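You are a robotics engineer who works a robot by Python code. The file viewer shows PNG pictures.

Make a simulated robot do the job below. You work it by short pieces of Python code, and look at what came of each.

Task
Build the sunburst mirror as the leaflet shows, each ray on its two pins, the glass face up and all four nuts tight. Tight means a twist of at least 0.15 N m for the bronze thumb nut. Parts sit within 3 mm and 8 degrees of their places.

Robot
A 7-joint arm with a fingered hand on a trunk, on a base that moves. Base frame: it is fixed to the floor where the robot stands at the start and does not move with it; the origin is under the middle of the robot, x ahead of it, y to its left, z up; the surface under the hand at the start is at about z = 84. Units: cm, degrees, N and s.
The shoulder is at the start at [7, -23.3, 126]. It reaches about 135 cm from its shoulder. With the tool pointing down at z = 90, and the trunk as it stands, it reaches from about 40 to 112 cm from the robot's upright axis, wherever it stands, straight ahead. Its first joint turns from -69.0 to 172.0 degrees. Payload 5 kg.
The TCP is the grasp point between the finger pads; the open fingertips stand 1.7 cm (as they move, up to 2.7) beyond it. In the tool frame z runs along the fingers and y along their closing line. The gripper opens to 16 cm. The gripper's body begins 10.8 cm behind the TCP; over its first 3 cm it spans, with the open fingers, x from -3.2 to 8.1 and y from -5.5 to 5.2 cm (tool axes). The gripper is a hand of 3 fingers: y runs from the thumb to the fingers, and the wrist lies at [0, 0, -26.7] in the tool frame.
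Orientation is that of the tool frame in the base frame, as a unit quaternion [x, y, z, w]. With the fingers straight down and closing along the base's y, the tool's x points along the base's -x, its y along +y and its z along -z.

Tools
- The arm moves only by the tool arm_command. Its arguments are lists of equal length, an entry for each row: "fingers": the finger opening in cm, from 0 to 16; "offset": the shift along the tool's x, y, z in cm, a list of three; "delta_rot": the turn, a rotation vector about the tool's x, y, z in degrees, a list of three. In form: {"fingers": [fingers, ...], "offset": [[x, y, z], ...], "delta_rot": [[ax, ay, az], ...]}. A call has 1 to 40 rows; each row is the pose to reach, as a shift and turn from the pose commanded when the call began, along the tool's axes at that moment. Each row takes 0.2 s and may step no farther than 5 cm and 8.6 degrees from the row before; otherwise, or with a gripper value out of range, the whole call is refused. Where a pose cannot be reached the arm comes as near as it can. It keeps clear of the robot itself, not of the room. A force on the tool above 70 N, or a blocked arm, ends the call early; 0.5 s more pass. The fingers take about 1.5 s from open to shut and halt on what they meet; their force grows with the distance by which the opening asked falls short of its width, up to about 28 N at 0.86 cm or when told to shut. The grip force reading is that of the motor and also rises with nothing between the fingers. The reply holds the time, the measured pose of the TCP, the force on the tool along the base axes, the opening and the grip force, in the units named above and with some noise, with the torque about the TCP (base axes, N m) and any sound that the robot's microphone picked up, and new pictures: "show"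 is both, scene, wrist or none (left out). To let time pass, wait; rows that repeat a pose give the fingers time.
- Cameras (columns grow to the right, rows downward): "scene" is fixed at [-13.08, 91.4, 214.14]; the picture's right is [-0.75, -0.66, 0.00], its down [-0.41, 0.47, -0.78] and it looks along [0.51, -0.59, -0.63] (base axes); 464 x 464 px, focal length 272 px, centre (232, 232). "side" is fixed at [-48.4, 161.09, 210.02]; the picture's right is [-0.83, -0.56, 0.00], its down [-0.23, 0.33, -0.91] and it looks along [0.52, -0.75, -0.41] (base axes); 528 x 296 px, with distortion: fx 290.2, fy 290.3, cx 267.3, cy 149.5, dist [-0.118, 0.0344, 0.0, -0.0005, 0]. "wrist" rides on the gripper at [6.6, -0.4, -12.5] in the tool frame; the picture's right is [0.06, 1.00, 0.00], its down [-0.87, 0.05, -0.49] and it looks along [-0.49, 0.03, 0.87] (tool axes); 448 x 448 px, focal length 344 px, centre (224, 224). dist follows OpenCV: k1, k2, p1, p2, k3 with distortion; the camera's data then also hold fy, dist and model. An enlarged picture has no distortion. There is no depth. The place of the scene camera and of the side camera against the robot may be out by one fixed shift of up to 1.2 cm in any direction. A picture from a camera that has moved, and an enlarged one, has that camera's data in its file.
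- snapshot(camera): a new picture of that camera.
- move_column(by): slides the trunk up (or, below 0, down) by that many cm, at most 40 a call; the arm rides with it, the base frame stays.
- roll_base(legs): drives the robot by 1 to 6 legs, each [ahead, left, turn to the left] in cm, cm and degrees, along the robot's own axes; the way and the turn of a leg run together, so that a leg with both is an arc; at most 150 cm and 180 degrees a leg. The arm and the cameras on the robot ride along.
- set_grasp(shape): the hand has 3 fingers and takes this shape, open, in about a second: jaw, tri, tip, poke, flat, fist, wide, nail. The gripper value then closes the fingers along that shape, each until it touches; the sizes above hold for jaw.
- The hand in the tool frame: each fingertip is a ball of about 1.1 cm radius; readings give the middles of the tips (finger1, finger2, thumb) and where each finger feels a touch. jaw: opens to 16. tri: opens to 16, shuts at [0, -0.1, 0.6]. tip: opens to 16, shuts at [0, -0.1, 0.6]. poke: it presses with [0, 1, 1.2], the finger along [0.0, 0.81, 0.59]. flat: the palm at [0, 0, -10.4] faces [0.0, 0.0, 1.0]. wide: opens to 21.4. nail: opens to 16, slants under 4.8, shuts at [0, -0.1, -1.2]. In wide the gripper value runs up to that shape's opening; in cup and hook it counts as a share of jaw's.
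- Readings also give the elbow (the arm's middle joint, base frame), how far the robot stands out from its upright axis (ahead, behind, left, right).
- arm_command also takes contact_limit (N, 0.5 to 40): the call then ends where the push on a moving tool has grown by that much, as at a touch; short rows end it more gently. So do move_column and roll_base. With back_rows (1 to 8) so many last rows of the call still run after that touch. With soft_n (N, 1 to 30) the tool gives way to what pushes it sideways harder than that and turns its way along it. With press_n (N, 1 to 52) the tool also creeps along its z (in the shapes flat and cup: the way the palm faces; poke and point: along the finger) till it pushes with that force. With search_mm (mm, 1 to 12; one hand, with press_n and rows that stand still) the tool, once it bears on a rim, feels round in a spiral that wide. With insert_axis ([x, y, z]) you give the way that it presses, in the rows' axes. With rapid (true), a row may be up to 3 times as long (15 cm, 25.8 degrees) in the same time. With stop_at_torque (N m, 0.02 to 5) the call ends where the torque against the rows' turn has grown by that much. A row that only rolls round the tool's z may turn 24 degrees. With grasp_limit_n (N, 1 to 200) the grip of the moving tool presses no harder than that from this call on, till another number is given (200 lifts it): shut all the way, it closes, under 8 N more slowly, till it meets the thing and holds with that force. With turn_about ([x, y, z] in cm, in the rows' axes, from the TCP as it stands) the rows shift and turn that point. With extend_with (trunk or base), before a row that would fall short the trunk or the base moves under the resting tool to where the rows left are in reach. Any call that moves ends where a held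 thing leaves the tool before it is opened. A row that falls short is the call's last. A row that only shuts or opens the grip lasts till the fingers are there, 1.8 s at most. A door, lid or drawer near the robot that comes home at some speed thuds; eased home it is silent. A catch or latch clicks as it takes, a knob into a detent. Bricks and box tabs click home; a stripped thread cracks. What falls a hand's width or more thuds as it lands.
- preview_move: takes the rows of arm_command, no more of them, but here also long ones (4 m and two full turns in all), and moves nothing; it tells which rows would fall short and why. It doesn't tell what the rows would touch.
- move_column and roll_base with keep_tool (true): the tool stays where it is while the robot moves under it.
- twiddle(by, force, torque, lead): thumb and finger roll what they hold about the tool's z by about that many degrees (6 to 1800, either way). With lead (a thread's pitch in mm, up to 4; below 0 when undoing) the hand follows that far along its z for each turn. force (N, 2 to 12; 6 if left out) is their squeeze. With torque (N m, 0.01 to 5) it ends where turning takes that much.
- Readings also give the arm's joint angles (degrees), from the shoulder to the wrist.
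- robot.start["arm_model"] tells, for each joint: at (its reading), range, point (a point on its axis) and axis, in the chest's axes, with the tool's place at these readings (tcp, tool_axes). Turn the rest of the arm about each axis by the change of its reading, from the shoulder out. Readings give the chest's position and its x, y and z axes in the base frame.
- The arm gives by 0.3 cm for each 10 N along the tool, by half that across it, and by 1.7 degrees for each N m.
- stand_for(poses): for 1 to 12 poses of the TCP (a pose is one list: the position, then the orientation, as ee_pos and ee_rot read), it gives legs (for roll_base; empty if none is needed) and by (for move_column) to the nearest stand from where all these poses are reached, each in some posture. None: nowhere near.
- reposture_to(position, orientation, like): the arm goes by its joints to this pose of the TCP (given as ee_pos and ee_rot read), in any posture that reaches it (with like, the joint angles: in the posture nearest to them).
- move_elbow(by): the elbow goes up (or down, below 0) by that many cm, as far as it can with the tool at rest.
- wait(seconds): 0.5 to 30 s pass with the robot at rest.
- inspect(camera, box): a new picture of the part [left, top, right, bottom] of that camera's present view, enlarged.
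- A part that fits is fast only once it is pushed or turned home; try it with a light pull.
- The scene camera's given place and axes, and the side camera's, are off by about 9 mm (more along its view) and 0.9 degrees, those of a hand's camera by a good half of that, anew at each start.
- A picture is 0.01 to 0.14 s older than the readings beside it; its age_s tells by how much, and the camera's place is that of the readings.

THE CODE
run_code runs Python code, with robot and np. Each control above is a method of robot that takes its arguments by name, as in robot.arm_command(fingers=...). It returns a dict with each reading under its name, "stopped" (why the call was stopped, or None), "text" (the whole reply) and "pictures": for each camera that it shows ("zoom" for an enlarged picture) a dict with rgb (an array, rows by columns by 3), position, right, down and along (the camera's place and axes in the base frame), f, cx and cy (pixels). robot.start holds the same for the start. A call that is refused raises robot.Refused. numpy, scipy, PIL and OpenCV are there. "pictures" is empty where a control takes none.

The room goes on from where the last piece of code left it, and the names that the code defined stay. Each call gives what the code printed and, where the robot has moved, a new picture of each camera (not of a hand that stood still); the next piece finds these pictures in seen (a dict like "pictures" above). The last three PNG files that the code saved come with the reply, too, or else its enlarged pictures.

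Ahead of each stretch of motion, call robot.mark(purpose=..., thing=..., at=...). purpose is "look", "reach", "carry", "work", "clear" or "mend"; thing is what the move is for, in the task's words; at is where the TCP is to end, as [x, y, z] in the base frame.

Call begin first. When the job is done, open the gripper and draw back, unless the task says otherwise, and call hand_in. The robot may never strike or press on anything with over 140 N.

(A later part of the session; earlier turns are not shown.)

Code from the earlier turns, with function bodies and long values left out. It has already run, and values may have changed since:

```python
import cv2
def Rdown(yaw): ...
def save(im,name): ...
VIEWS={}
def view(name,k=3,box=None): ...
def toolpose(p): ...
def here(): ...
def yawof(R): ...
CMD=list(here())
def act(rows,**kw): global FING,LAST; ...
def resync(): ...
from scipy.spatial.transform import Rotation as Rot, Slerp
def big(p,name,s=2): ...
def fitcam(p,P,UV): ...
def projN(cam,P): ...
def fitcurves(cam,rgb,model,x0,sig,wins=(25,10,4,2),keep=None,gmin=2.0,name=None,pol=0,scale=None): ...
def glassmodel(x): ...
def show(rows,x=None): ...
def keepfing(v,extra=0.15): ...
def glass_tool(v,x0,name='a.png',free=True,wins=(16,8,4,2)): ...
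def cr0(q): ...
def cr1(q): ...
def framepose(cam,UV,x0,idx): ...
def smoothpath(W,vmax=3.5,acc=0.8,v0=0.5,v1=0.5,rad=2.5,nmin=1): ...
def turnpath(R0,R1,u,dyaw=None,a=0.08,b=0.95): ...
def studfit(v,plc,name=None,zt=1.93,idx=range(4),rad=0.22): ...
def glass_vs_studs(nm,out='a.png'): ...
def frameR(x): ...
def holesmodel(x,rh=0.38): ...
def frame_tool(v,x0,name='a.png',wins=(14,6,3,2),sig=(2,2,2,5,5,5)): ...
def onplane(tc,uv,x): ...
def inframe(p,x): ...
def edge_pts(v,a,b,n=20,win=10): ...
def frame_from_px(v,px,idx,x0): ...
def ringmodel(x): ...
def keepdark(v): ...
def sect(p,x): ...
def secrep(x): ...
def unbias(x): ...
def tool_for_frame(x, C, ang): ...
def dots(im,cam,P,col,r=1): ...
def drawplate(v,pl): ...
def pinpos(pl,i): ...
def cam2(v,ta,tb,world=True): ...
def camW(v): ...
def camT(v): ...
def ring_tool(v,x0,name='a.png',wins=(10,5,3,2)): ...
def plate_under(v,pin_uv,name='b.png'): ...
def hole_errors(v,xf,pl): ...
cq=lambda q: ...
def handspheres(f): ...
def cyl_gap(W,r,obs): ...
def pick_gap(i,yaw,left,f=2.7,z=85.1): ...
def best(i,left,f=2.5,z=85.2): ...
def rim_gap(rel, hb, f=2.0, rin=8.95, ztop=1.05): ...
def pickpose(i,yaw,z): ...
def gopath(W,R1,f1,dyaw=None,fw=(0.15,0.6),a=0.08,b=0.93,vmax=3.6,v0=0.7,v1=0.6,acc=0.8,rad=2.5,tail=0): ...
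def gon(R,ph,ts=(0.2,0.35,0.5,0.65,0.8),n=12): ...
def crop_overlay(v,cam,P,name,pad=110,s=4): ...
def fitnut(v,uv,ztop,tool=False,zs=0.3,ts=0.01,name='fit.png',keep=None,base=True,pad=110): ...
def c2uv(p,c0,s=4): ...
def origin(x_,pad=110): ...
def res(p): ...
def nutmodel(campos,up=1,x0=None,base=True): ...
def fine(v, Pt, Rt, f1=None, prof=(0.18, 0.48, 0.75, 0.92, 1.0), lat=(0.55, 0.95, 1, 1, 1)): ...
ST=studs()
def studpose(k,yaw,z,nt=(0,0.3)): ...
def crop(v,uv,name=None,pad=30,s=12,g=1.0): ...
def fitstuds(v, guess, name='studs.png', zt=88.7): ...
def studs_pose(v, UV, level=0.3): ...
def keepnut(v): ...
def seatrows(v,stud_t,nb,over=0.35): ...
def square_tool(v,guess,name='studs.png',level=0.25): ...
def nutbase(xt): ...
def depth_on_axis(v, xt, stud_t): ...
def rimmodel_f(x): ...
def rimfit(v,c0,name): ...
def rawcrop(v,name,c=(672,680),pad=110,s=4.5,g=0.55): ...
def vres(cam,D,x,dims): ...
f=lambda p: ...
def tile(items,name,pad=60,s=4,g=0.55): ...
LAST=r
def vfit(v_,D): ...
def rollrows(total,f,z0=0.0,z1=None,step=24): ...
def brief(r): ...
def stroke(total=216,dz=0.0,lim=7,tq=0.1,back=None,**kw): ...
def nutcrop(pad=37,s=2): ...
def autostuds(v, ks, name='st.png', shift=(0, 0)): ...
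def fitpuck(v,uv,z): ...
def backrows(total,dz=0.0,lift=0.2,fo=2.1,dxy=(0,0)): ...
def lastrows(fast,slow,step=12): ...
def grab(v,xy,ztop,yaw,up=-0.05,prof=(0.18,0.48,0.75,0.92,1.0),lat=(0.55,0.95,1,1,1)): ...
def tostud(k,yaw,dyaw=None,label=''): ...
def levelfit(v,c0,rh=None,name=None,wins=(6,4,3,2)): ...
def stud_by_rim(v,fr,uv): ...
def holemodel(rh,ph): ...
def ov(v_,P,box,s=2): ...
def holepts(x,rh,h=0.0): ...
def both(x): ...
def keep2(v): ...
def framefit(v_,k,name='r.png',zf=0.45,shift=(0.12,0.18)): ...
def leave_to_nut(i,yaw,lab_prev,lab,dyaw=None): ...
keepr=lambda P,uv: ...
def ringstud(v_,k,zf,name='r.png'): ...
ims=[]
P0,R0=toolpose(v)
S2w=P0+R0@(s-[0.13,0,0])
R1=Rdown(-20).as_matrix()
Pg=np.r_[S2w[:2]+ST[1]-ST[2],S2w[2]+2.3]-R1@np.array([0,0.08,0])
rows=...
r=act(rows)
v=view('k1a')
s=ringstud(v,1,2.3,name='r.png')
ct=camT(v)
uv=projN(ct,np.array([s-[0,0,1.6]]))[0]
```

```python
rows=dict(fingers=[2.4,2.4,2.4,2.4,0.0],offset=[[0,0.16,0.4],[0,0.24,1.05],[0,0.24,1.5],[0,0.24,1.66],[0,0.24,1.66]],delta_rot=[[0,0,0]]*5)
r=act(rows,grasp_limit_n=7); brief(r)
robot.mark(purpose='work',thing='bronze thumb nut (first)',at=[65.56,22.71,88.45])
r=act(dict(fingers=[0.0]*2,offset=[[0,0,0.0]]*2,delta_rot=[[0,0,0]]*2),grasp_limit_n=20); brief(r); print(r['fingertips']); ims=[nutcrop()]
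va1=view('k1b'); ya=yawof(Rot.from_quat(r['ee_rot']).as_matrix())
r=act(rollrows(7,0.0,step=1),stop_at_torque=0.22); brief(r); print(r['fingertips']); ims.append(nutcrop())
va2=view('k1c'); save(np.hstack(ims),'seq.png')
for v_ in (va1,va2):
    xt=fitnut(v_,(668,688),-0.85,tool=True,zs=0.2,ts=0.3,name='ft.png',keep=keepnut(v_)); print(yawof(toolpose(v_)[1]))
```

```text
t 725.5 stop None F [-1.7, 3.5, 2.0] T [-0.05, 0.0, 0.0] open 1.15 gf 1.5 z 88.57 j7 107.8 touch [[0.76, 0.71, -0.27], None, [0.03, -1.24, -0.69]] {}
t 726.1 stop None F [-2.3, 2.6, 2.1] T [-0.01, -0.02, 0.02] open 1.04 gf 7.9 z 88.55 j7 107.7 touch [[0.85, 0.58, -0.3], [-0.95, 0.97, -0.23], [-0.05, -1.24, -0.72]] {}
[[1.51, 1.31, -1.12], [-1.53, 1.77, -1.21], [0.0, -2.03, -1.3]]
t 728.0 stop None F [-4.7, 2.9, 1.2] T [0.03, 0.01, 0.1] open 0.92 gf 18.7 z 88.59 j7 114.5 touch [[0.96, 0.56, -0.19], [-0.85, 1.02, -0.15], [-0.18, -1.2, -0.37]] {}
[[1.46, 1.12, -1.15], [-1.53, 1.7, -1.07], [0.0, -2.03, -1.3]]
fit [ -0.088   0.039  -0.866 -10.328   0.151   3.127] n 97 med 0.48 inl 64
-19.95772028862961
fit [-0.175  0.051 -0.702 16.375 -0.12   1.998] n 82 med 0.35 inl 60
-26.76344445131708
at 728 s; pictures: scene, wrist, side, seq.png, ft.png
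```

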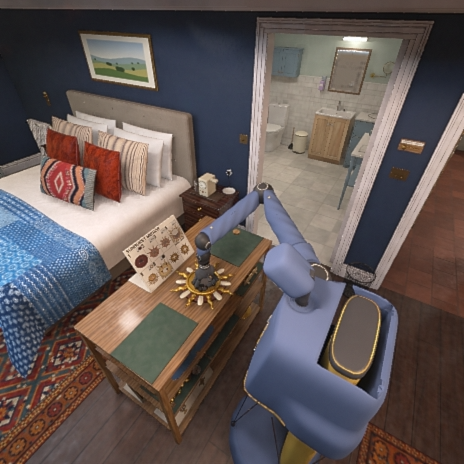

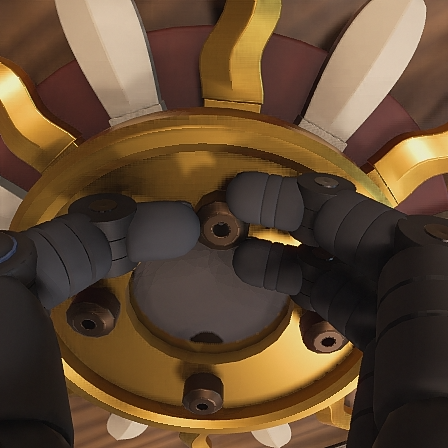

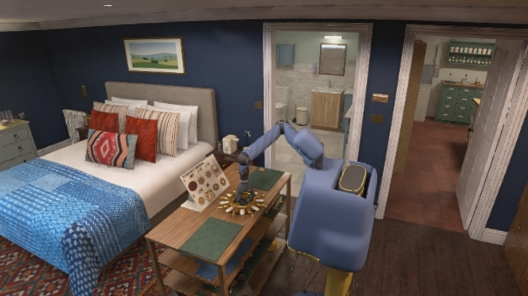

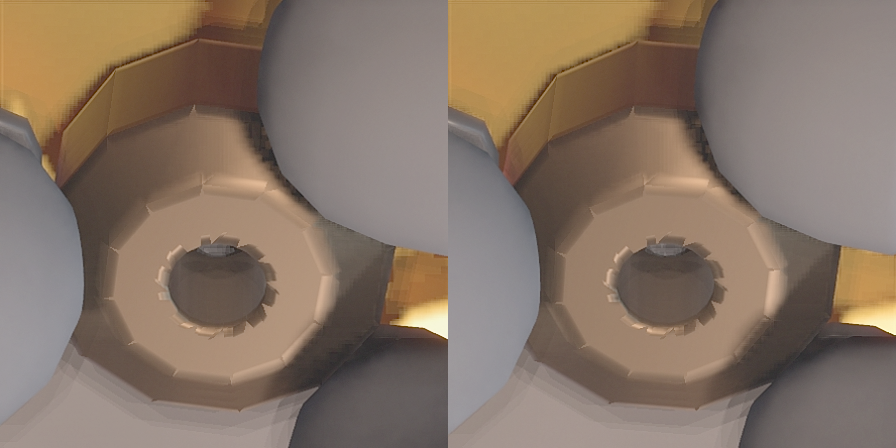

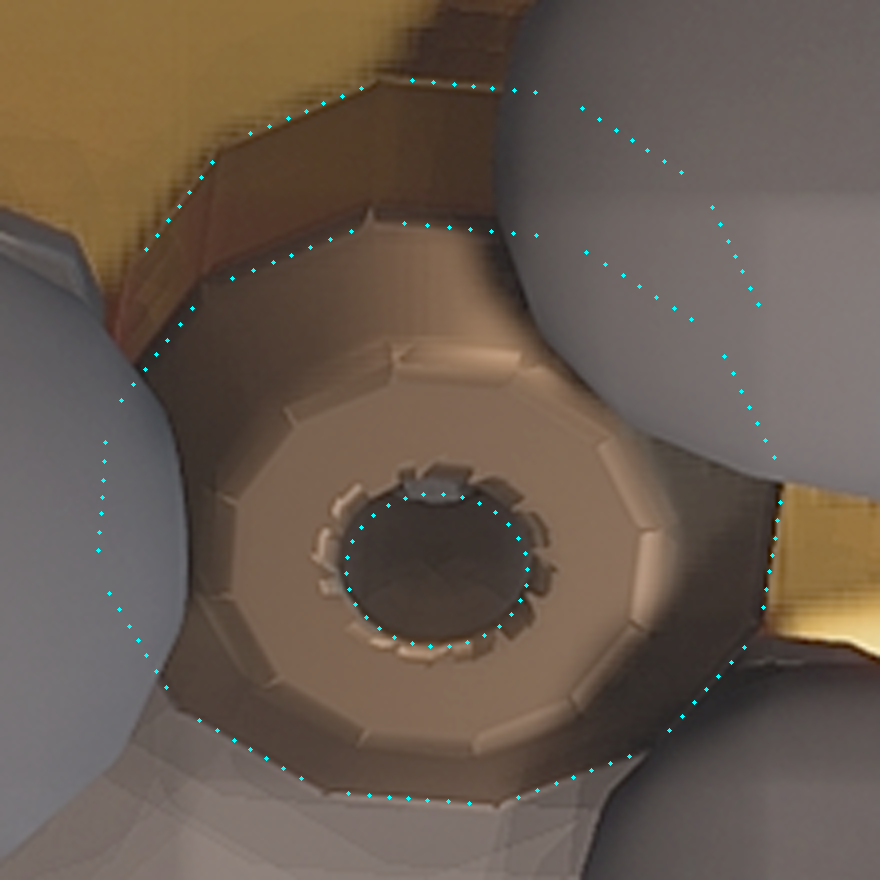

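```python
def wphase(v_,uv=(662,686),z=-0.85):
    import io,contextlib
    buf=io.StringIO()
    with contextlib.redirect_stdout(buf): xt=fitnut(v_,uv,z,tool=True,zs=0.2,ts=0.3,name='ft.png',keep=keepnut(v_))
    y=yawof(toolpose(v_)[1]); print(buf.getvalue().strip(),'yaw %.2f'%y,'world phase (cw, mod 30) %.1f'%((xt[3]-y)%30))
for nm,uv,z in (('s1i',(661,685),-0.85),('s1j',(660,684),-0.85),('k1a',(682,634),0.87),('k1b',(664,692),-0.85),('k1c',(664,692),-0.85)):
    print(nm,end=' '); wphase(VIEWS[nm],uv,z)
def cr(v_,c): return cv2.resize((255*(v_['rgb'][c[1]-55:c[1]+55,c[0]-55:c[0]+55]/255.)**0.5).astype(np.uint8),None,fx=4,fy=4,interpolation=cv2.INTER_CUBIC)
save(np.hstack([cr(VIEWS['s1i'],(661,685)),cr(VIEWS['s1j'],(660,684)),cr(VIEWS['k1a'],(682,634))]),'ft.png')
```

```text
s1i fit [-0.076  0.01  -0.752 10.665 -0.093  2.217] n 83 med 0.22 inl 67 yaw -45.86 world phase (cw, mod 30) 26.5
s1j fit [-0.076 -0.008 -0.717  9.758 -0.044  2.448] n 85 med 0.21 inl 72 yaw -59.39 world phase (cw, mod 30) 9.1
k1a fit [-0.012  0.31   0.867 18.74  -0.873 -1.696] n 132 med 0.49 inl 106 yaw -19.99 world phase (cw, mod 30) 8.7
k1b fit [ -0.095   0.039  -0.851 -10.35    0.195   2.995] n 96 med 0.44 inl 65 yaw -19.96 world phase (cw, mod 30) 9.6
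k1c fit [-0.19   0.047 -0.674 16.328 -0.088  1.931] n 81 med 0.35 inl 57 yaw -26.76 world phase (cw, mod 30) 13.1
at 728 s; pictures: ft.png
```

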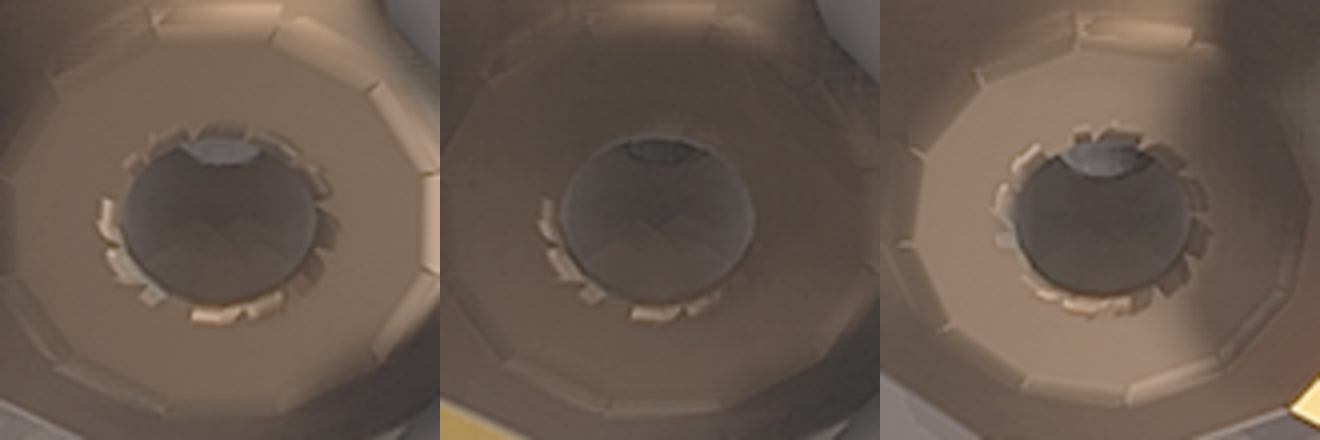

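```python
ims=ims[-1:]
for k,st in enumerate((10,10)):
    r=act(rollrows(st,0.0,step=1.7),stop_at_torque=0.2); brief(r); ims.append(nutcrop())
    v_=view('k1d%d'%k); wphase(v_,(664,692))
    if r['wrist_torque'][2]>0.24 or r['stopped']: break
save(np.hstack(ims),'seq.png')
```

```text
t 729.5 stop None F [-4.7, 3.2, 1.1] T [-0.07, -0.02, 0.17] open 0.91 gf 20.2 z 88.59 j7 124.1 touch [[0.9, 0.49, -0.17], [-0.86, 0.94, -0.21], [-0.1, -1.21, -0.38]] {}
fit [-0.203  0.038 -0.665 15.005 -0.091  1.761] n 82 med 0.2 inl 62 yaw -36.36 world phase (cw, mod 30) 21.4
t 731.1 stop None F [-3.8, 3.6, 3.0] T [-0.06, 0.02, 0.18] open 0.8 gf 20.1 z 88.61 j7 134.3 touch [[0.79, 0.61, -0.49], [-0.92, 1.0, -0.17], [-0.44, -1.2, -0.22]] {}
fit [-0.25   0.006 -0.681  7.896 -0.003  2.16 ] n 78 med 0.3 inl 64 yaw -46.54 world phase (cw, mod 30) 24.4
at 731 s; pictures: scene, wrist, side, ft.png, seq.png
```

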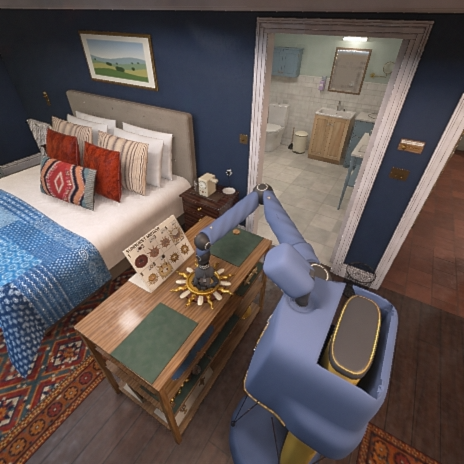

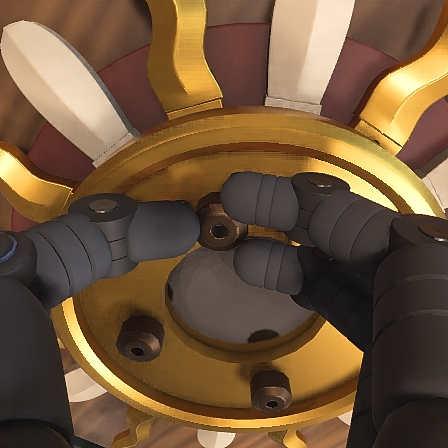

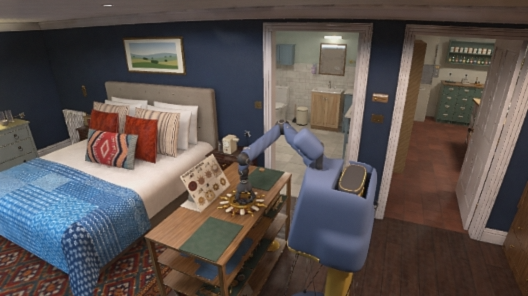

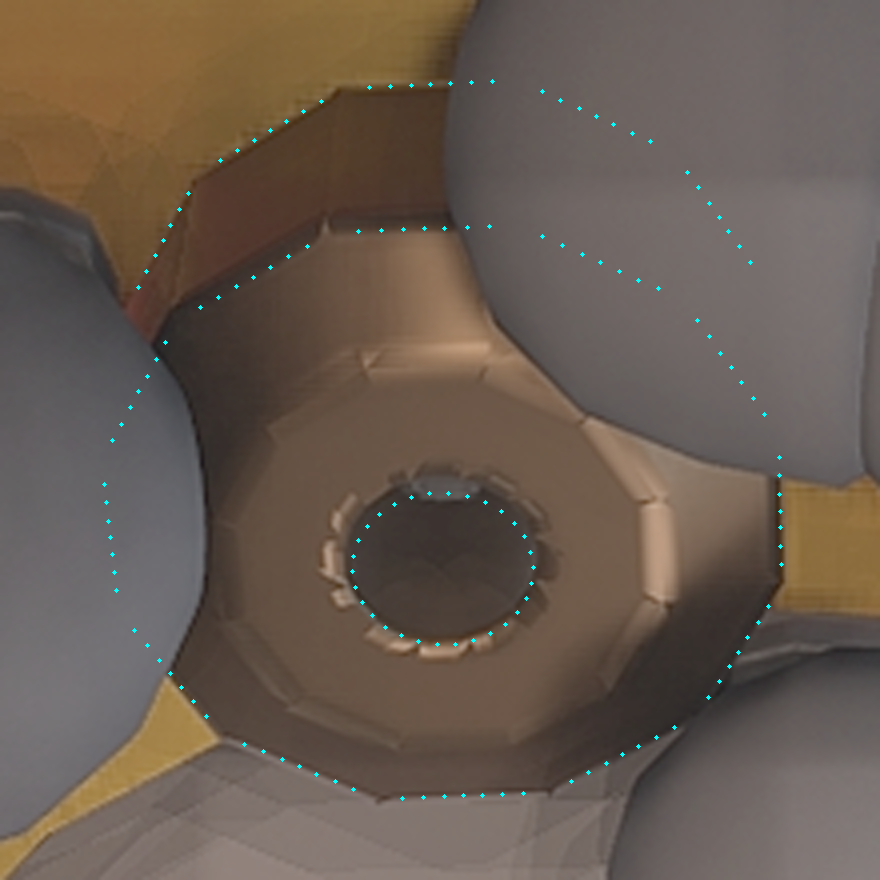

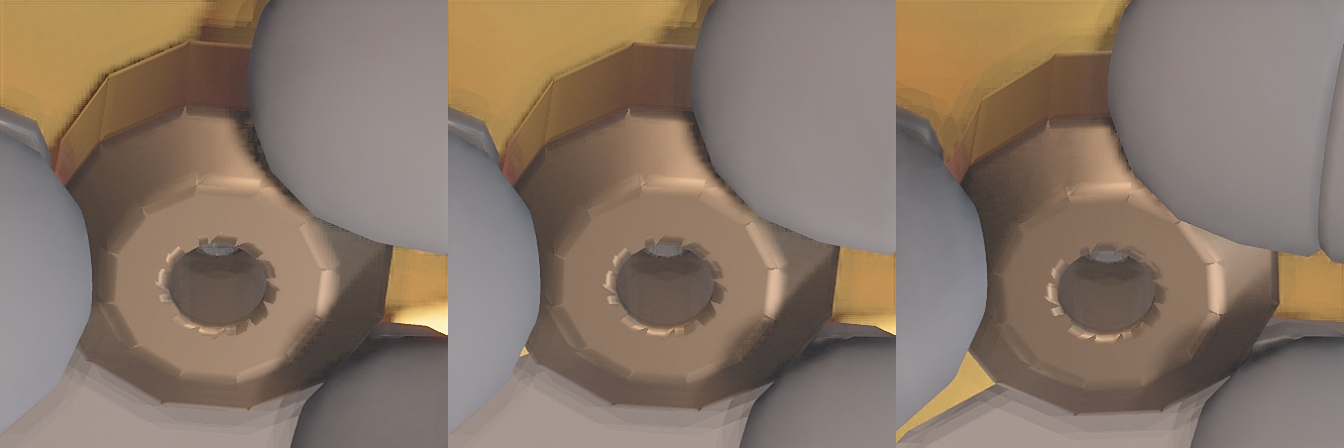

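```python
robot.mark(purpose='work',thing='bronze thumb nut (first), second round',at=[65.56,22.71,88.45])
r=act(backrows(28,0.0,lift=0.0,dxy=(-0.16,0.0)),grasp_limit_n=7); brief(r); print(r['fingertips']); ims=[nutcrop()]
r=act(dict(fingers=[0.0]*2,offset=[[0,0,0.0]]*2,delta_rot=[[0,0,0]]*2),grasp_limit_n=22); brief(r); print(r['fingertips']); ims.append(nutcrop())
v_=view('k1e'); wphase(v_,(662,686)); save(np.hstack(ims),'seq.png')
```

```text
t 735.2 stop None F [-0.2, -0.9, 0.8] T [0.02, 0.0, 0.05] open 1.16 gf 4.9 z 88.53 j7 107.0 touch [[0.89, 0.92, -0.2], [-0.89, 0.68, -0.13], [0.18, -1.13, -0.66]] {}
[[1.5, 1.6, -1.2], [-1.42, 1.35, -1.21], [-0.04, -1.95, -1.37]]
t 735.9 stop None F [-0.5, -0.2, 1.7] T [0.0, 0.02, 0.01] open 1.1 gf 15.5 z 88.55 j7 107.0 touch [[0.9, 0.83, -0.19], [-0.95, 0.78, -0.26], [0.28, -1.09, -0.56]] {}
[[1.5, 1.6, -1.05], [-1.42, 1.35, -1.21], [0.02, -1.89, -1.29]]
fit [ 0.066  0.07  -0.619  4.73   1.012  1.822] n 92 med 0.51 inl 74 yaw -19.03 world phase (cw, mod 30) 23.8
at 736 s; pictures: scene, wrist, side, ft.png, seq.png
```

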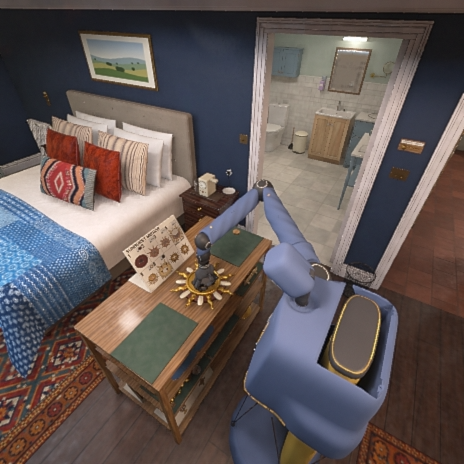

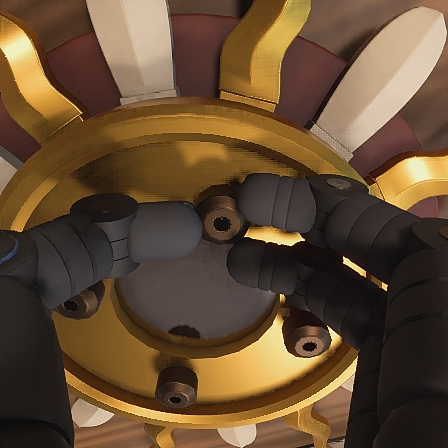

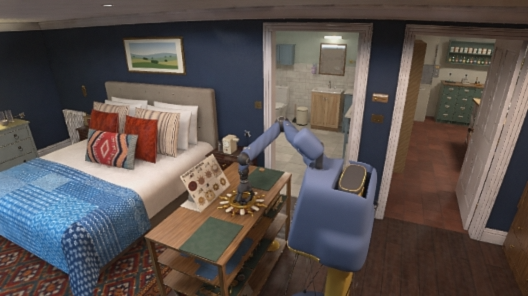

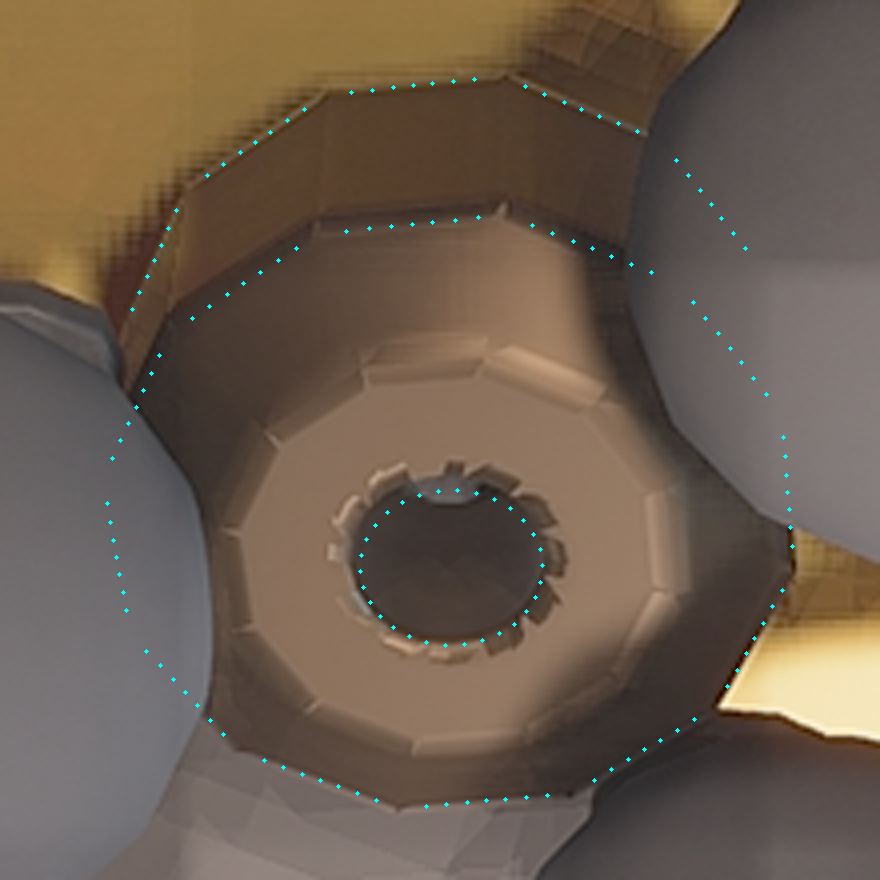

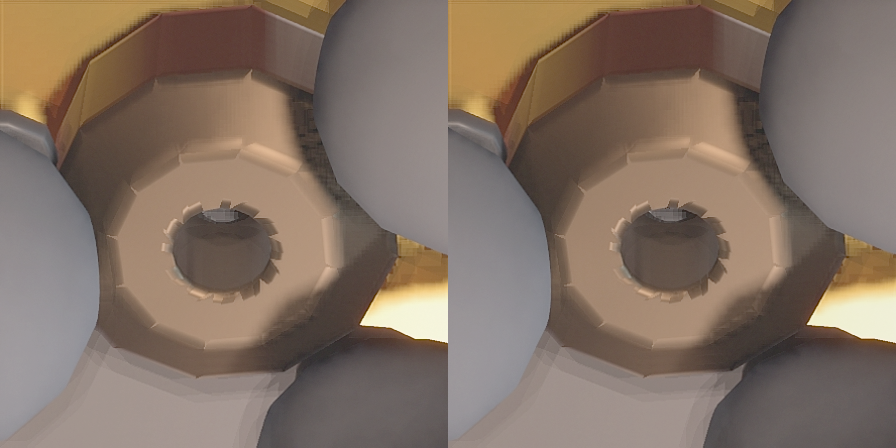

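```python
def tighten(steps,target,tag,uv=(664,680)):
    global ims
    out=[]
    for k,st in enumerate(steps):
        T0=LAST['wrist_torque'][2]
        r=act(rollrows(st,0.0,step=1.5),stop_at_torque=float(np.clip(0.36-max(T0,0),0.08,0.34))); brief(r); ims.append(nutcrop())
        v_=view('%s%d'%(tag,k)); wphase(v_,uv)
        if r['wrist_torque'][2]>=target or r['stopped']: break
    save(np.hstack(ims[-3:]),'seq.png'); return r
ims=[]
r=tighten((6,8,6),0.285,'k1f')
```

```text
t 737.5 stop None F [1.8, -1.3, 3.7] T [-0.05, 0.03, 0.26] open 0.99 gf 22.0 z 88.58 j7 112.4 touch [[0.91, 0.87, -0.1], [-0.88, 0.67, -0.23], [0.34, -1.17, -0.37]] {}
fit [ 0.063  0.063 -0.588  3.378  0.083  1.587] n 94 med 0.55 inl 66 yaw -24.63 world phase (cw, mod 30) 28.0
t 739.2 stop None F [0.4, 1.4, 3.4] T [-0.02, 0.01, 0.38] open 0.98 gf 22.6 z 88.58 j7 120.0 touch [[1.0, 0.92, -0.1], [-0.93, 0.75, -0.26], [0.3, -0.98, -0.37]] {}
fit [ 0.063  0.06  -0.603  2.272  0.005  2.077] n 95 med 0.54 inl 74 yaw -32.29 world phase (cw, mod 30) 4.6
at 739 s; pictures: scene, wrist, side, ft.png, seq.png
```

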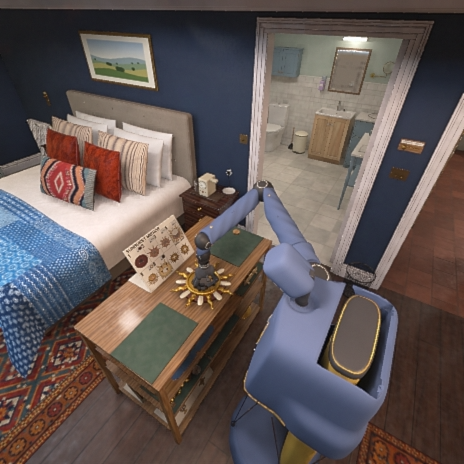

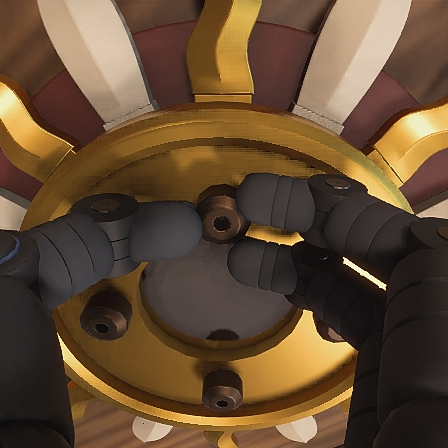

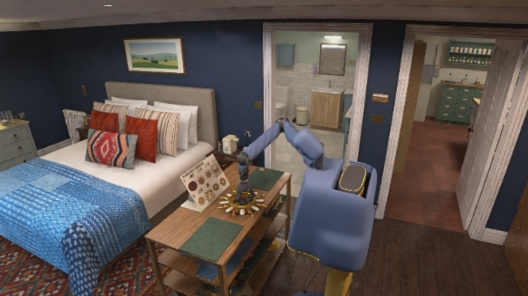

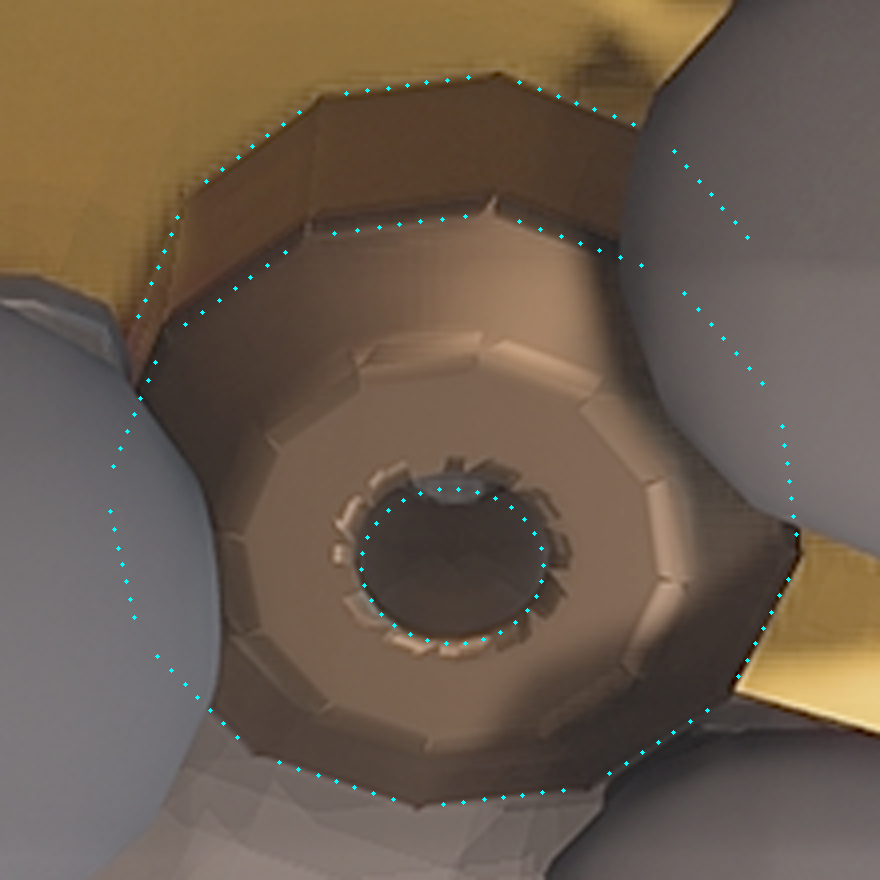

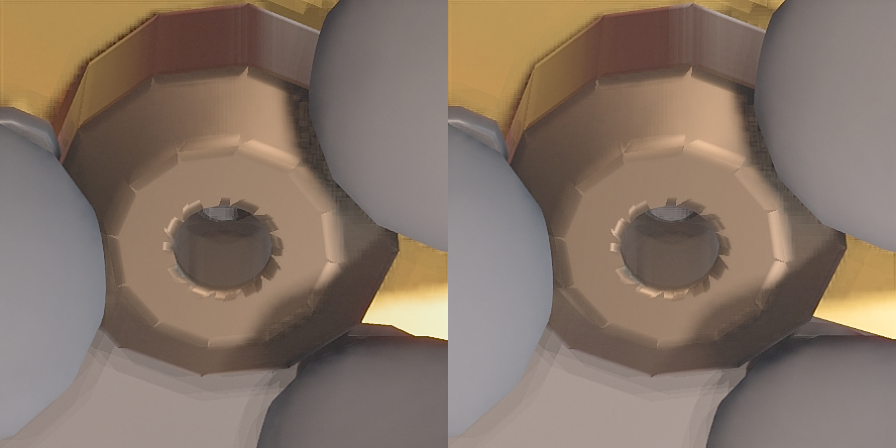

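```python
def hop(k0,k1,yaw,lab0,lab1,zone_in):
    resync(); P0=CMD[0].copy()
    robot.mark(purpose='clear',thing='bronze thumb nut '+lab0,at=[float(P0[0]),float(P0[1]),91.3])
    r=act(dict(fingers=[1.9],offset=[[0,0,0]],delta_rot=[[0,0,0]])); brief(r)
    P0,R0=here(); CMD[0]=P0.copy(); CMD[1]=R0.copy(); R1=Rdown(yaw).as_matrix()
    Pg=np.r_[P0[:2]+ST[k1]-ST[k0],P0[2]+1.75]-R1@np.array([0.05,0.05,0])
    rows=gopath([P0+[0,0,2.9],np.r_[Pg[:2],P0[2]+2.9],Pg],R1,2.4,fw=(0.12,0.5),a=0.2,b=0.9,rad=1.2,vmax=2.4,v0=0.6,v1=0.5,acc=0.6)
    robot.mark(purpose='reach',thing='bronze thumb nut '+lab1,at=[float(Pg[0]),float(Pg[1]),88.45])
    r=act(rows); brief(r)
    v=view('hop%d'%k1); s=ringstud(v,k1,2.3,name='r.png') if not zone_in else framefit(v,k1,zf=2.3,shift=(0.15,0.1))
    uv=projN(camT(v),np.array([s-[0,0,1.6]]))[0]
    xt=fitnut(v,uv,s[2]-1.4,tool=True,zs=0.2,ts=0.3,name='ft.png',keep=keepnut(v)); y=yawof(toolpose(v)[1]); print('yaw',y,'world phase',(xt[3]-y)%30)
    return v,s,xt
v,s,xt=hop(1,3,-8,'(first)','(second), second round',True)
```

```text
t 740.3 stop None F [-0.3, -0.6, 0.6] T [0.01, 0.01, 0.01] open 1.83 gf 0.1 z 88.51 j7 120.8 touch None {}
t 742.6 stop None F [0.0, 0.5, 0.9] T [-0.03, 0.01, 0.0] open 2.32 gf 0.1 z 90.24 j7 80.8 touch None {}
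fit [5.94  2.034 2.365 0.427 0.716] n 113 med 0.56 inl 70
stud foot in tool [0.193 0.048 2.355]
fit [ 0.143  0.028  0.913 11.584  0.023 -1.723] n 149 med 0.41 inl 121
yaw -7.9895582673023835 world phase 19.573380091226547
at 743 s; pictures: scene, wrist, side, r.png, ft.png
```

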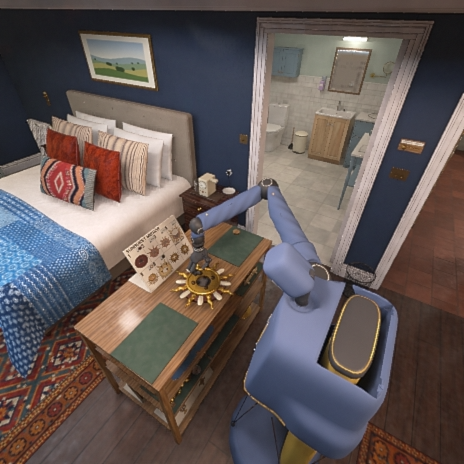

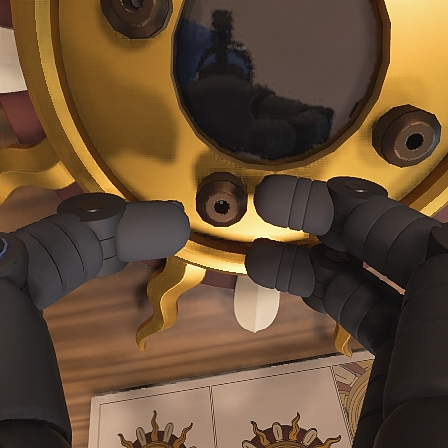

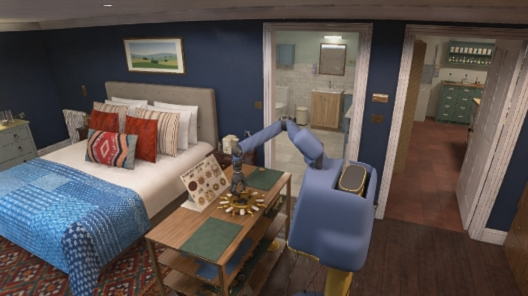

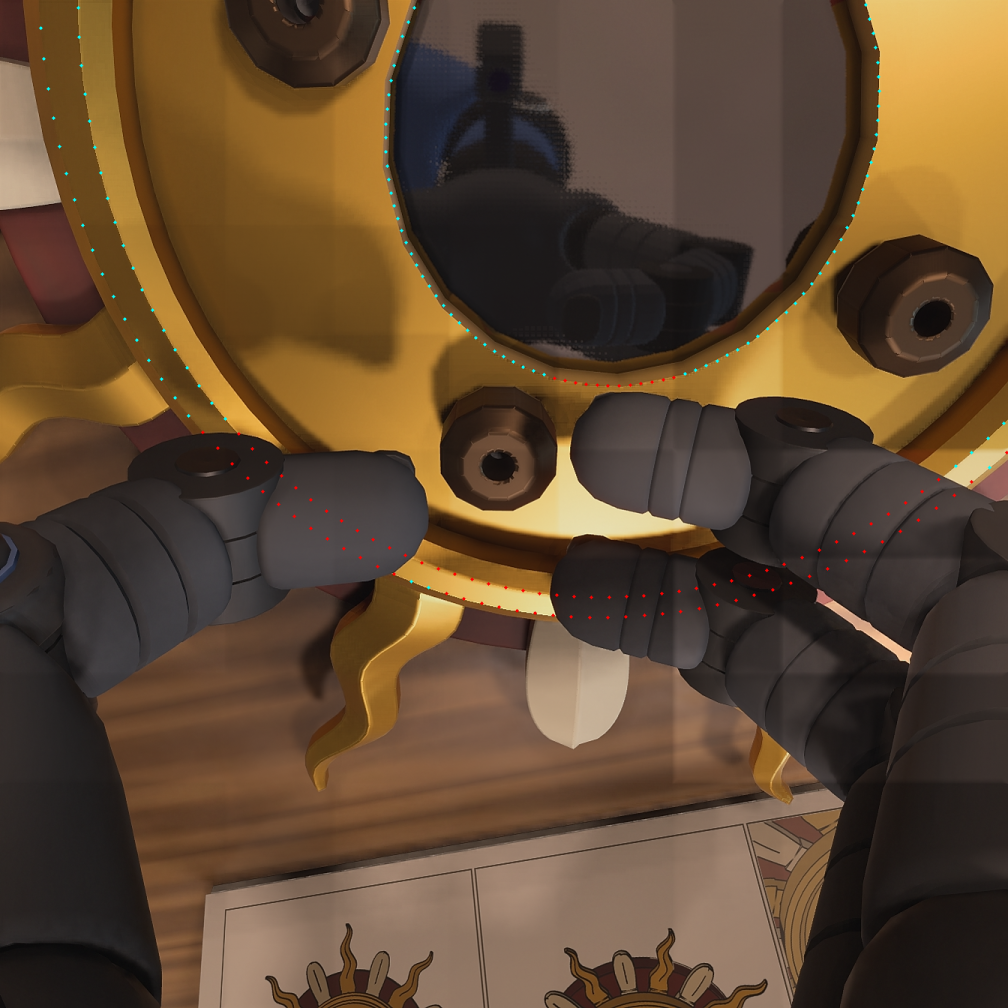

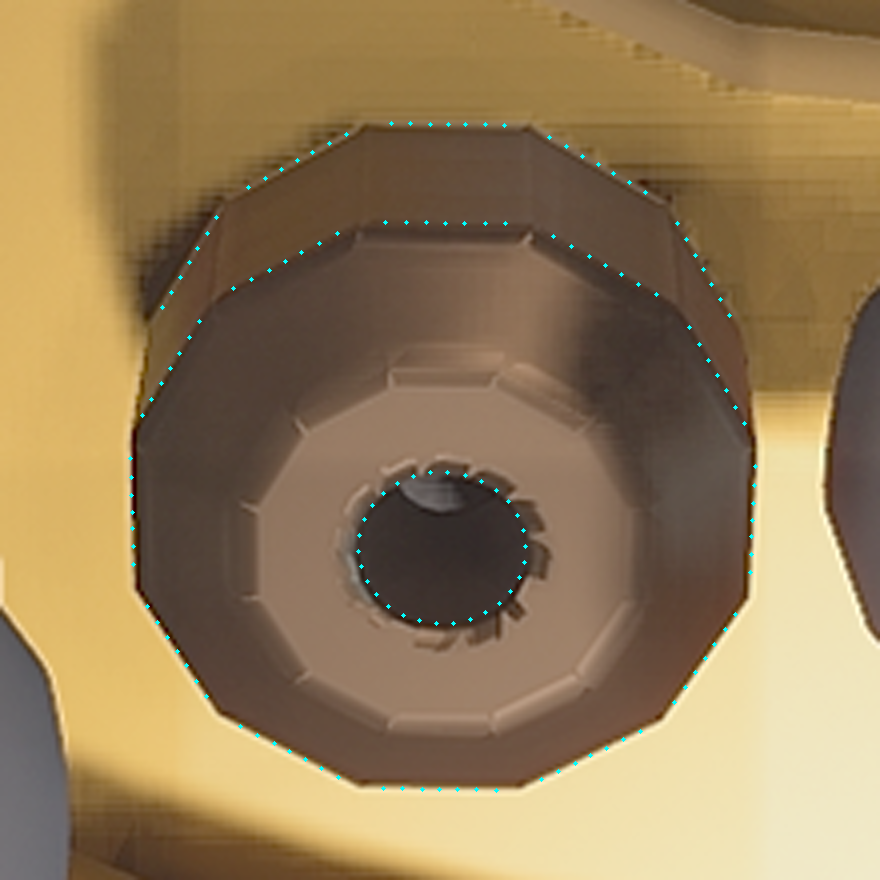

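```python
def regrip(xt,s,lab):
    global ims
    d=np.array([xt[0]-0.17,xt[1]-0.07,0.5*(s[2]+xt[2]+1.4)-0.6]); print(d.round(2))
    rows=dict(fingers=[2.4,2.4,2.4,2.4,0.0],offset=[[float(a) for a in d*[l,l,p]] for l,p in ((0.7,0.24),(1,0.63),(1,0.9),(1,1),(1,1))],delta_rot=[[0,0,0]]*5)
    r=act(rows,grasp_limit_n=7); brief(r)
    robot.mark(purpose='work',thing='bronze thumb nut '+lab,at=[float(a) for a in r['ee_pos']])
    r=act(dict(fingers=[0.0]*2,offset=[[0,0,0.0]]*2,delta_rot=[[0,0,0]]*2),grasp_limit_n=22); brief(r); print(r['fingertips']); ims=[nutcrop()]
    wphase(view('tmpv'),(664,680))
regrip(xt,s,'(second), second round')
r=tighten((5,7,6,5),0.25,'k3f')
```

```text
[-0.03 -0.04  1.73]
t 744.7 stop None F [-0.5, 0.3, 1.3] T [0.05, 0.01, 0.03] open 1.26 gf 5.1 z 88.57 j7 80.7 touch [[0.95, 0.99, -0.16], [-0.85, 0.84, -0.21], [0.2, -1.02, -0.62]] {}
t 745.5 stop None F [0.2, -0.6, 1.3] T [0.02, 0.02, 0.05] open 1.17 gf 22.0 z 88.57 j7 80.7 touch [[0.97, 0.85, -0.21], [-0.89, 0.86, -0.2], [0.36, -1.16, -0.4]] {}
[[1.55, 1.62, -1.12], [-1.45, 1.61, -1.14], [0.04, -1.88, -1.32]]
fit [ 0.164  0.107 -0.844 12.186 -0.32  -0.021] n 92 med 0.33 inl 70 yaw -7.99 world phase (cw, mod 30) 20.2
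t 746.6 stop None F [-1.4, -2.0, 0.5] T [-0.03, 0.01, 0.16] open 1.15 gf 21.9 z 88.58 j7 85.3 touch [[0.93, 0.91, -0.21], [-0.88, 0.92, -0.21], [0.32, -1.13, -0.34]] {}
fit [ 0.159  0.107 -0.827 11.617 -0.601 -0.031] n 93 med 0.43 inl 61 yaw -12.60 world phase (cw, mod 30) 24.2
t 747.8 stop None F [-1.8, -0.8, 1.2] T [-0.01, 0.01, 0.19] open 1.15 gf 22.2 z 88.58 j7 92.5 touch [[0.95, 0.91, -0.24], [-0.93, 0.86, -0.25], [0.24, -1.0, -0.32]] {}
fit [ 0.046  0.137 -0.701 11.575  0.396  1.695] n 95 med 0.27 inl 66 yaw -19.83 world phase (cw, mod 30) 1.4
t 748.9 stop None F [-2.7, 1.3, 1.4] T [-0.02, 0.0, 0.3] open 1.15 gf 22.3 z 88.58 j7 97.9 touch [[0.95, 0.96, -0.2], [-0.86, 0.91, -0.22], [0.28, -1.1, -0.47]] {}
fit [ 0.051  0.138 -0.705 10.948  0.356  1.316] n 92 med 0.24 inl 69 yaw -25.52 world phase (cw, mod 30) 6.5
at 749 s; pictures: scene, wrist, side, ft.png, seq.png
```

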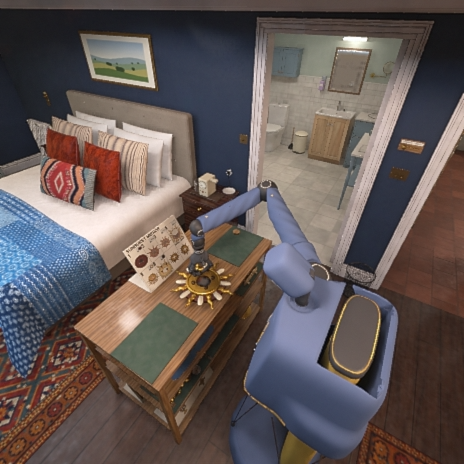

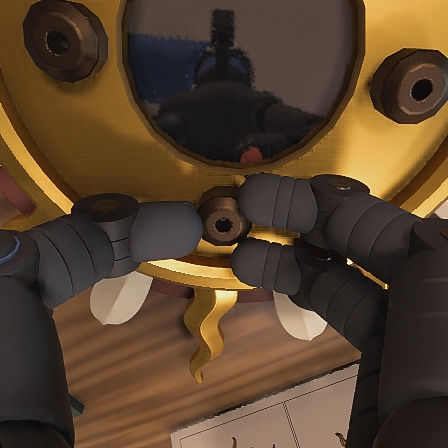

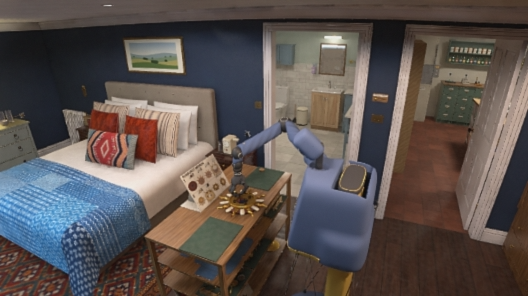

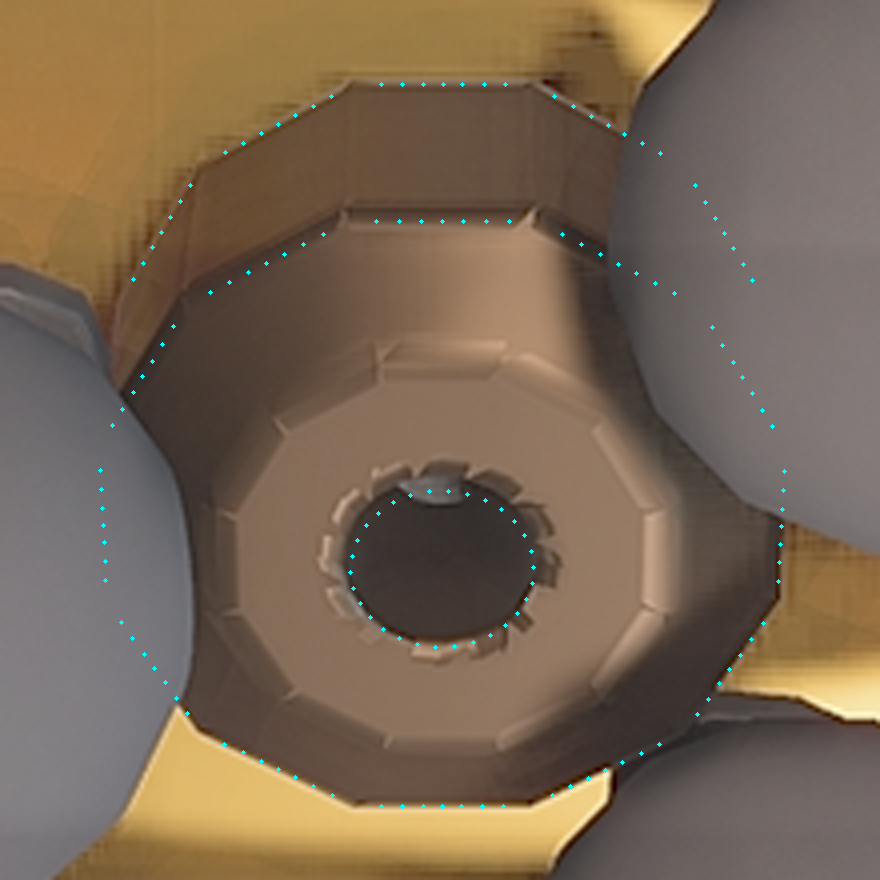

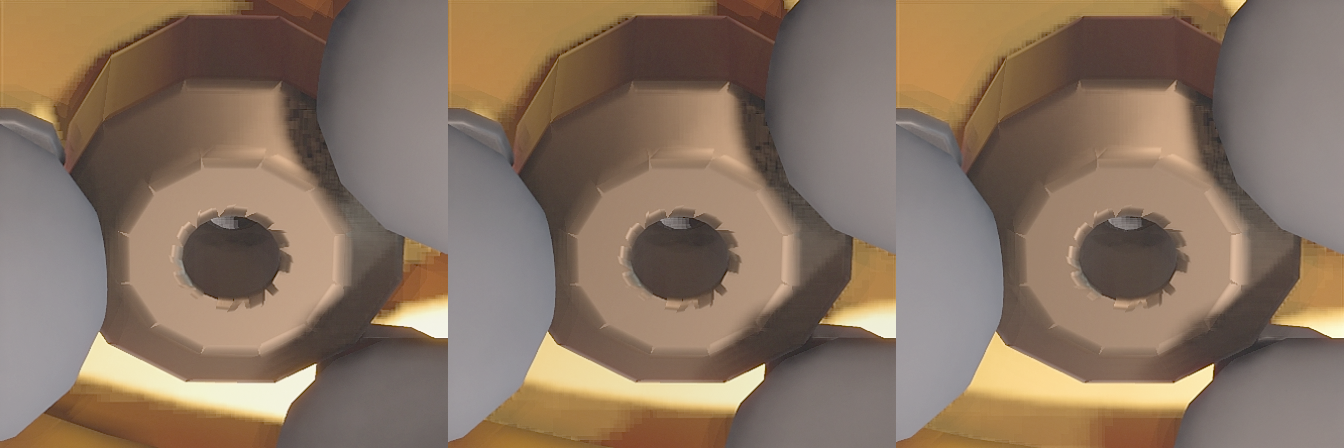

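```python
r=tighten((3,),0.25,'k3g')
v,s,xt=hop(3,0,82,'(second)','(third), second round',True)
```

```text
t 749.6 stop None F [-2.9, -0.2, 0.8] T [-0.01, 0.0, 0.35] open 1.15 gf 21.9 z 88.58 j7 101.1 touch [[0.89, 0.88, -0.17], [-0.91, 0.97, -0.22], [0.22, -1.08, -0.44]] {}
fit [ 0.044  0.141 -0.7   10.595  0.605  1.712] n 98 med 0.24 inl 72 yaw -28.57 world phase (cw, mod 30) 9.2
t 750.7 stop None F [1.0, -0.9, -0.1] T [-0.02, 0.03, 0.0] open 1.77 gf 0.0 z 88.54 j7 101.6 touch None {}
t 755.3 stop None F [-0.1, 0.6, 0.6] T [0.0, 0.02, 0.01] open 2.29 gf 0.0 z 90.21 j7 1.2 touch None {}
fit [ 5.676  2.2    2.335 -0.772  0.007] n 109 med 0.65 inl 66
stud foot in tool [-0.041  0.055  2.301]
fit [-0.057  0.05   0.84  -0.95  -0.31  -1.426] n 149 med 0.17 inl 128
yaw 81.76993824107777 world phase 7.280394857386824
at 755 s; pictures: scene, wrist, side, seq.png, r.png, ft.png
```

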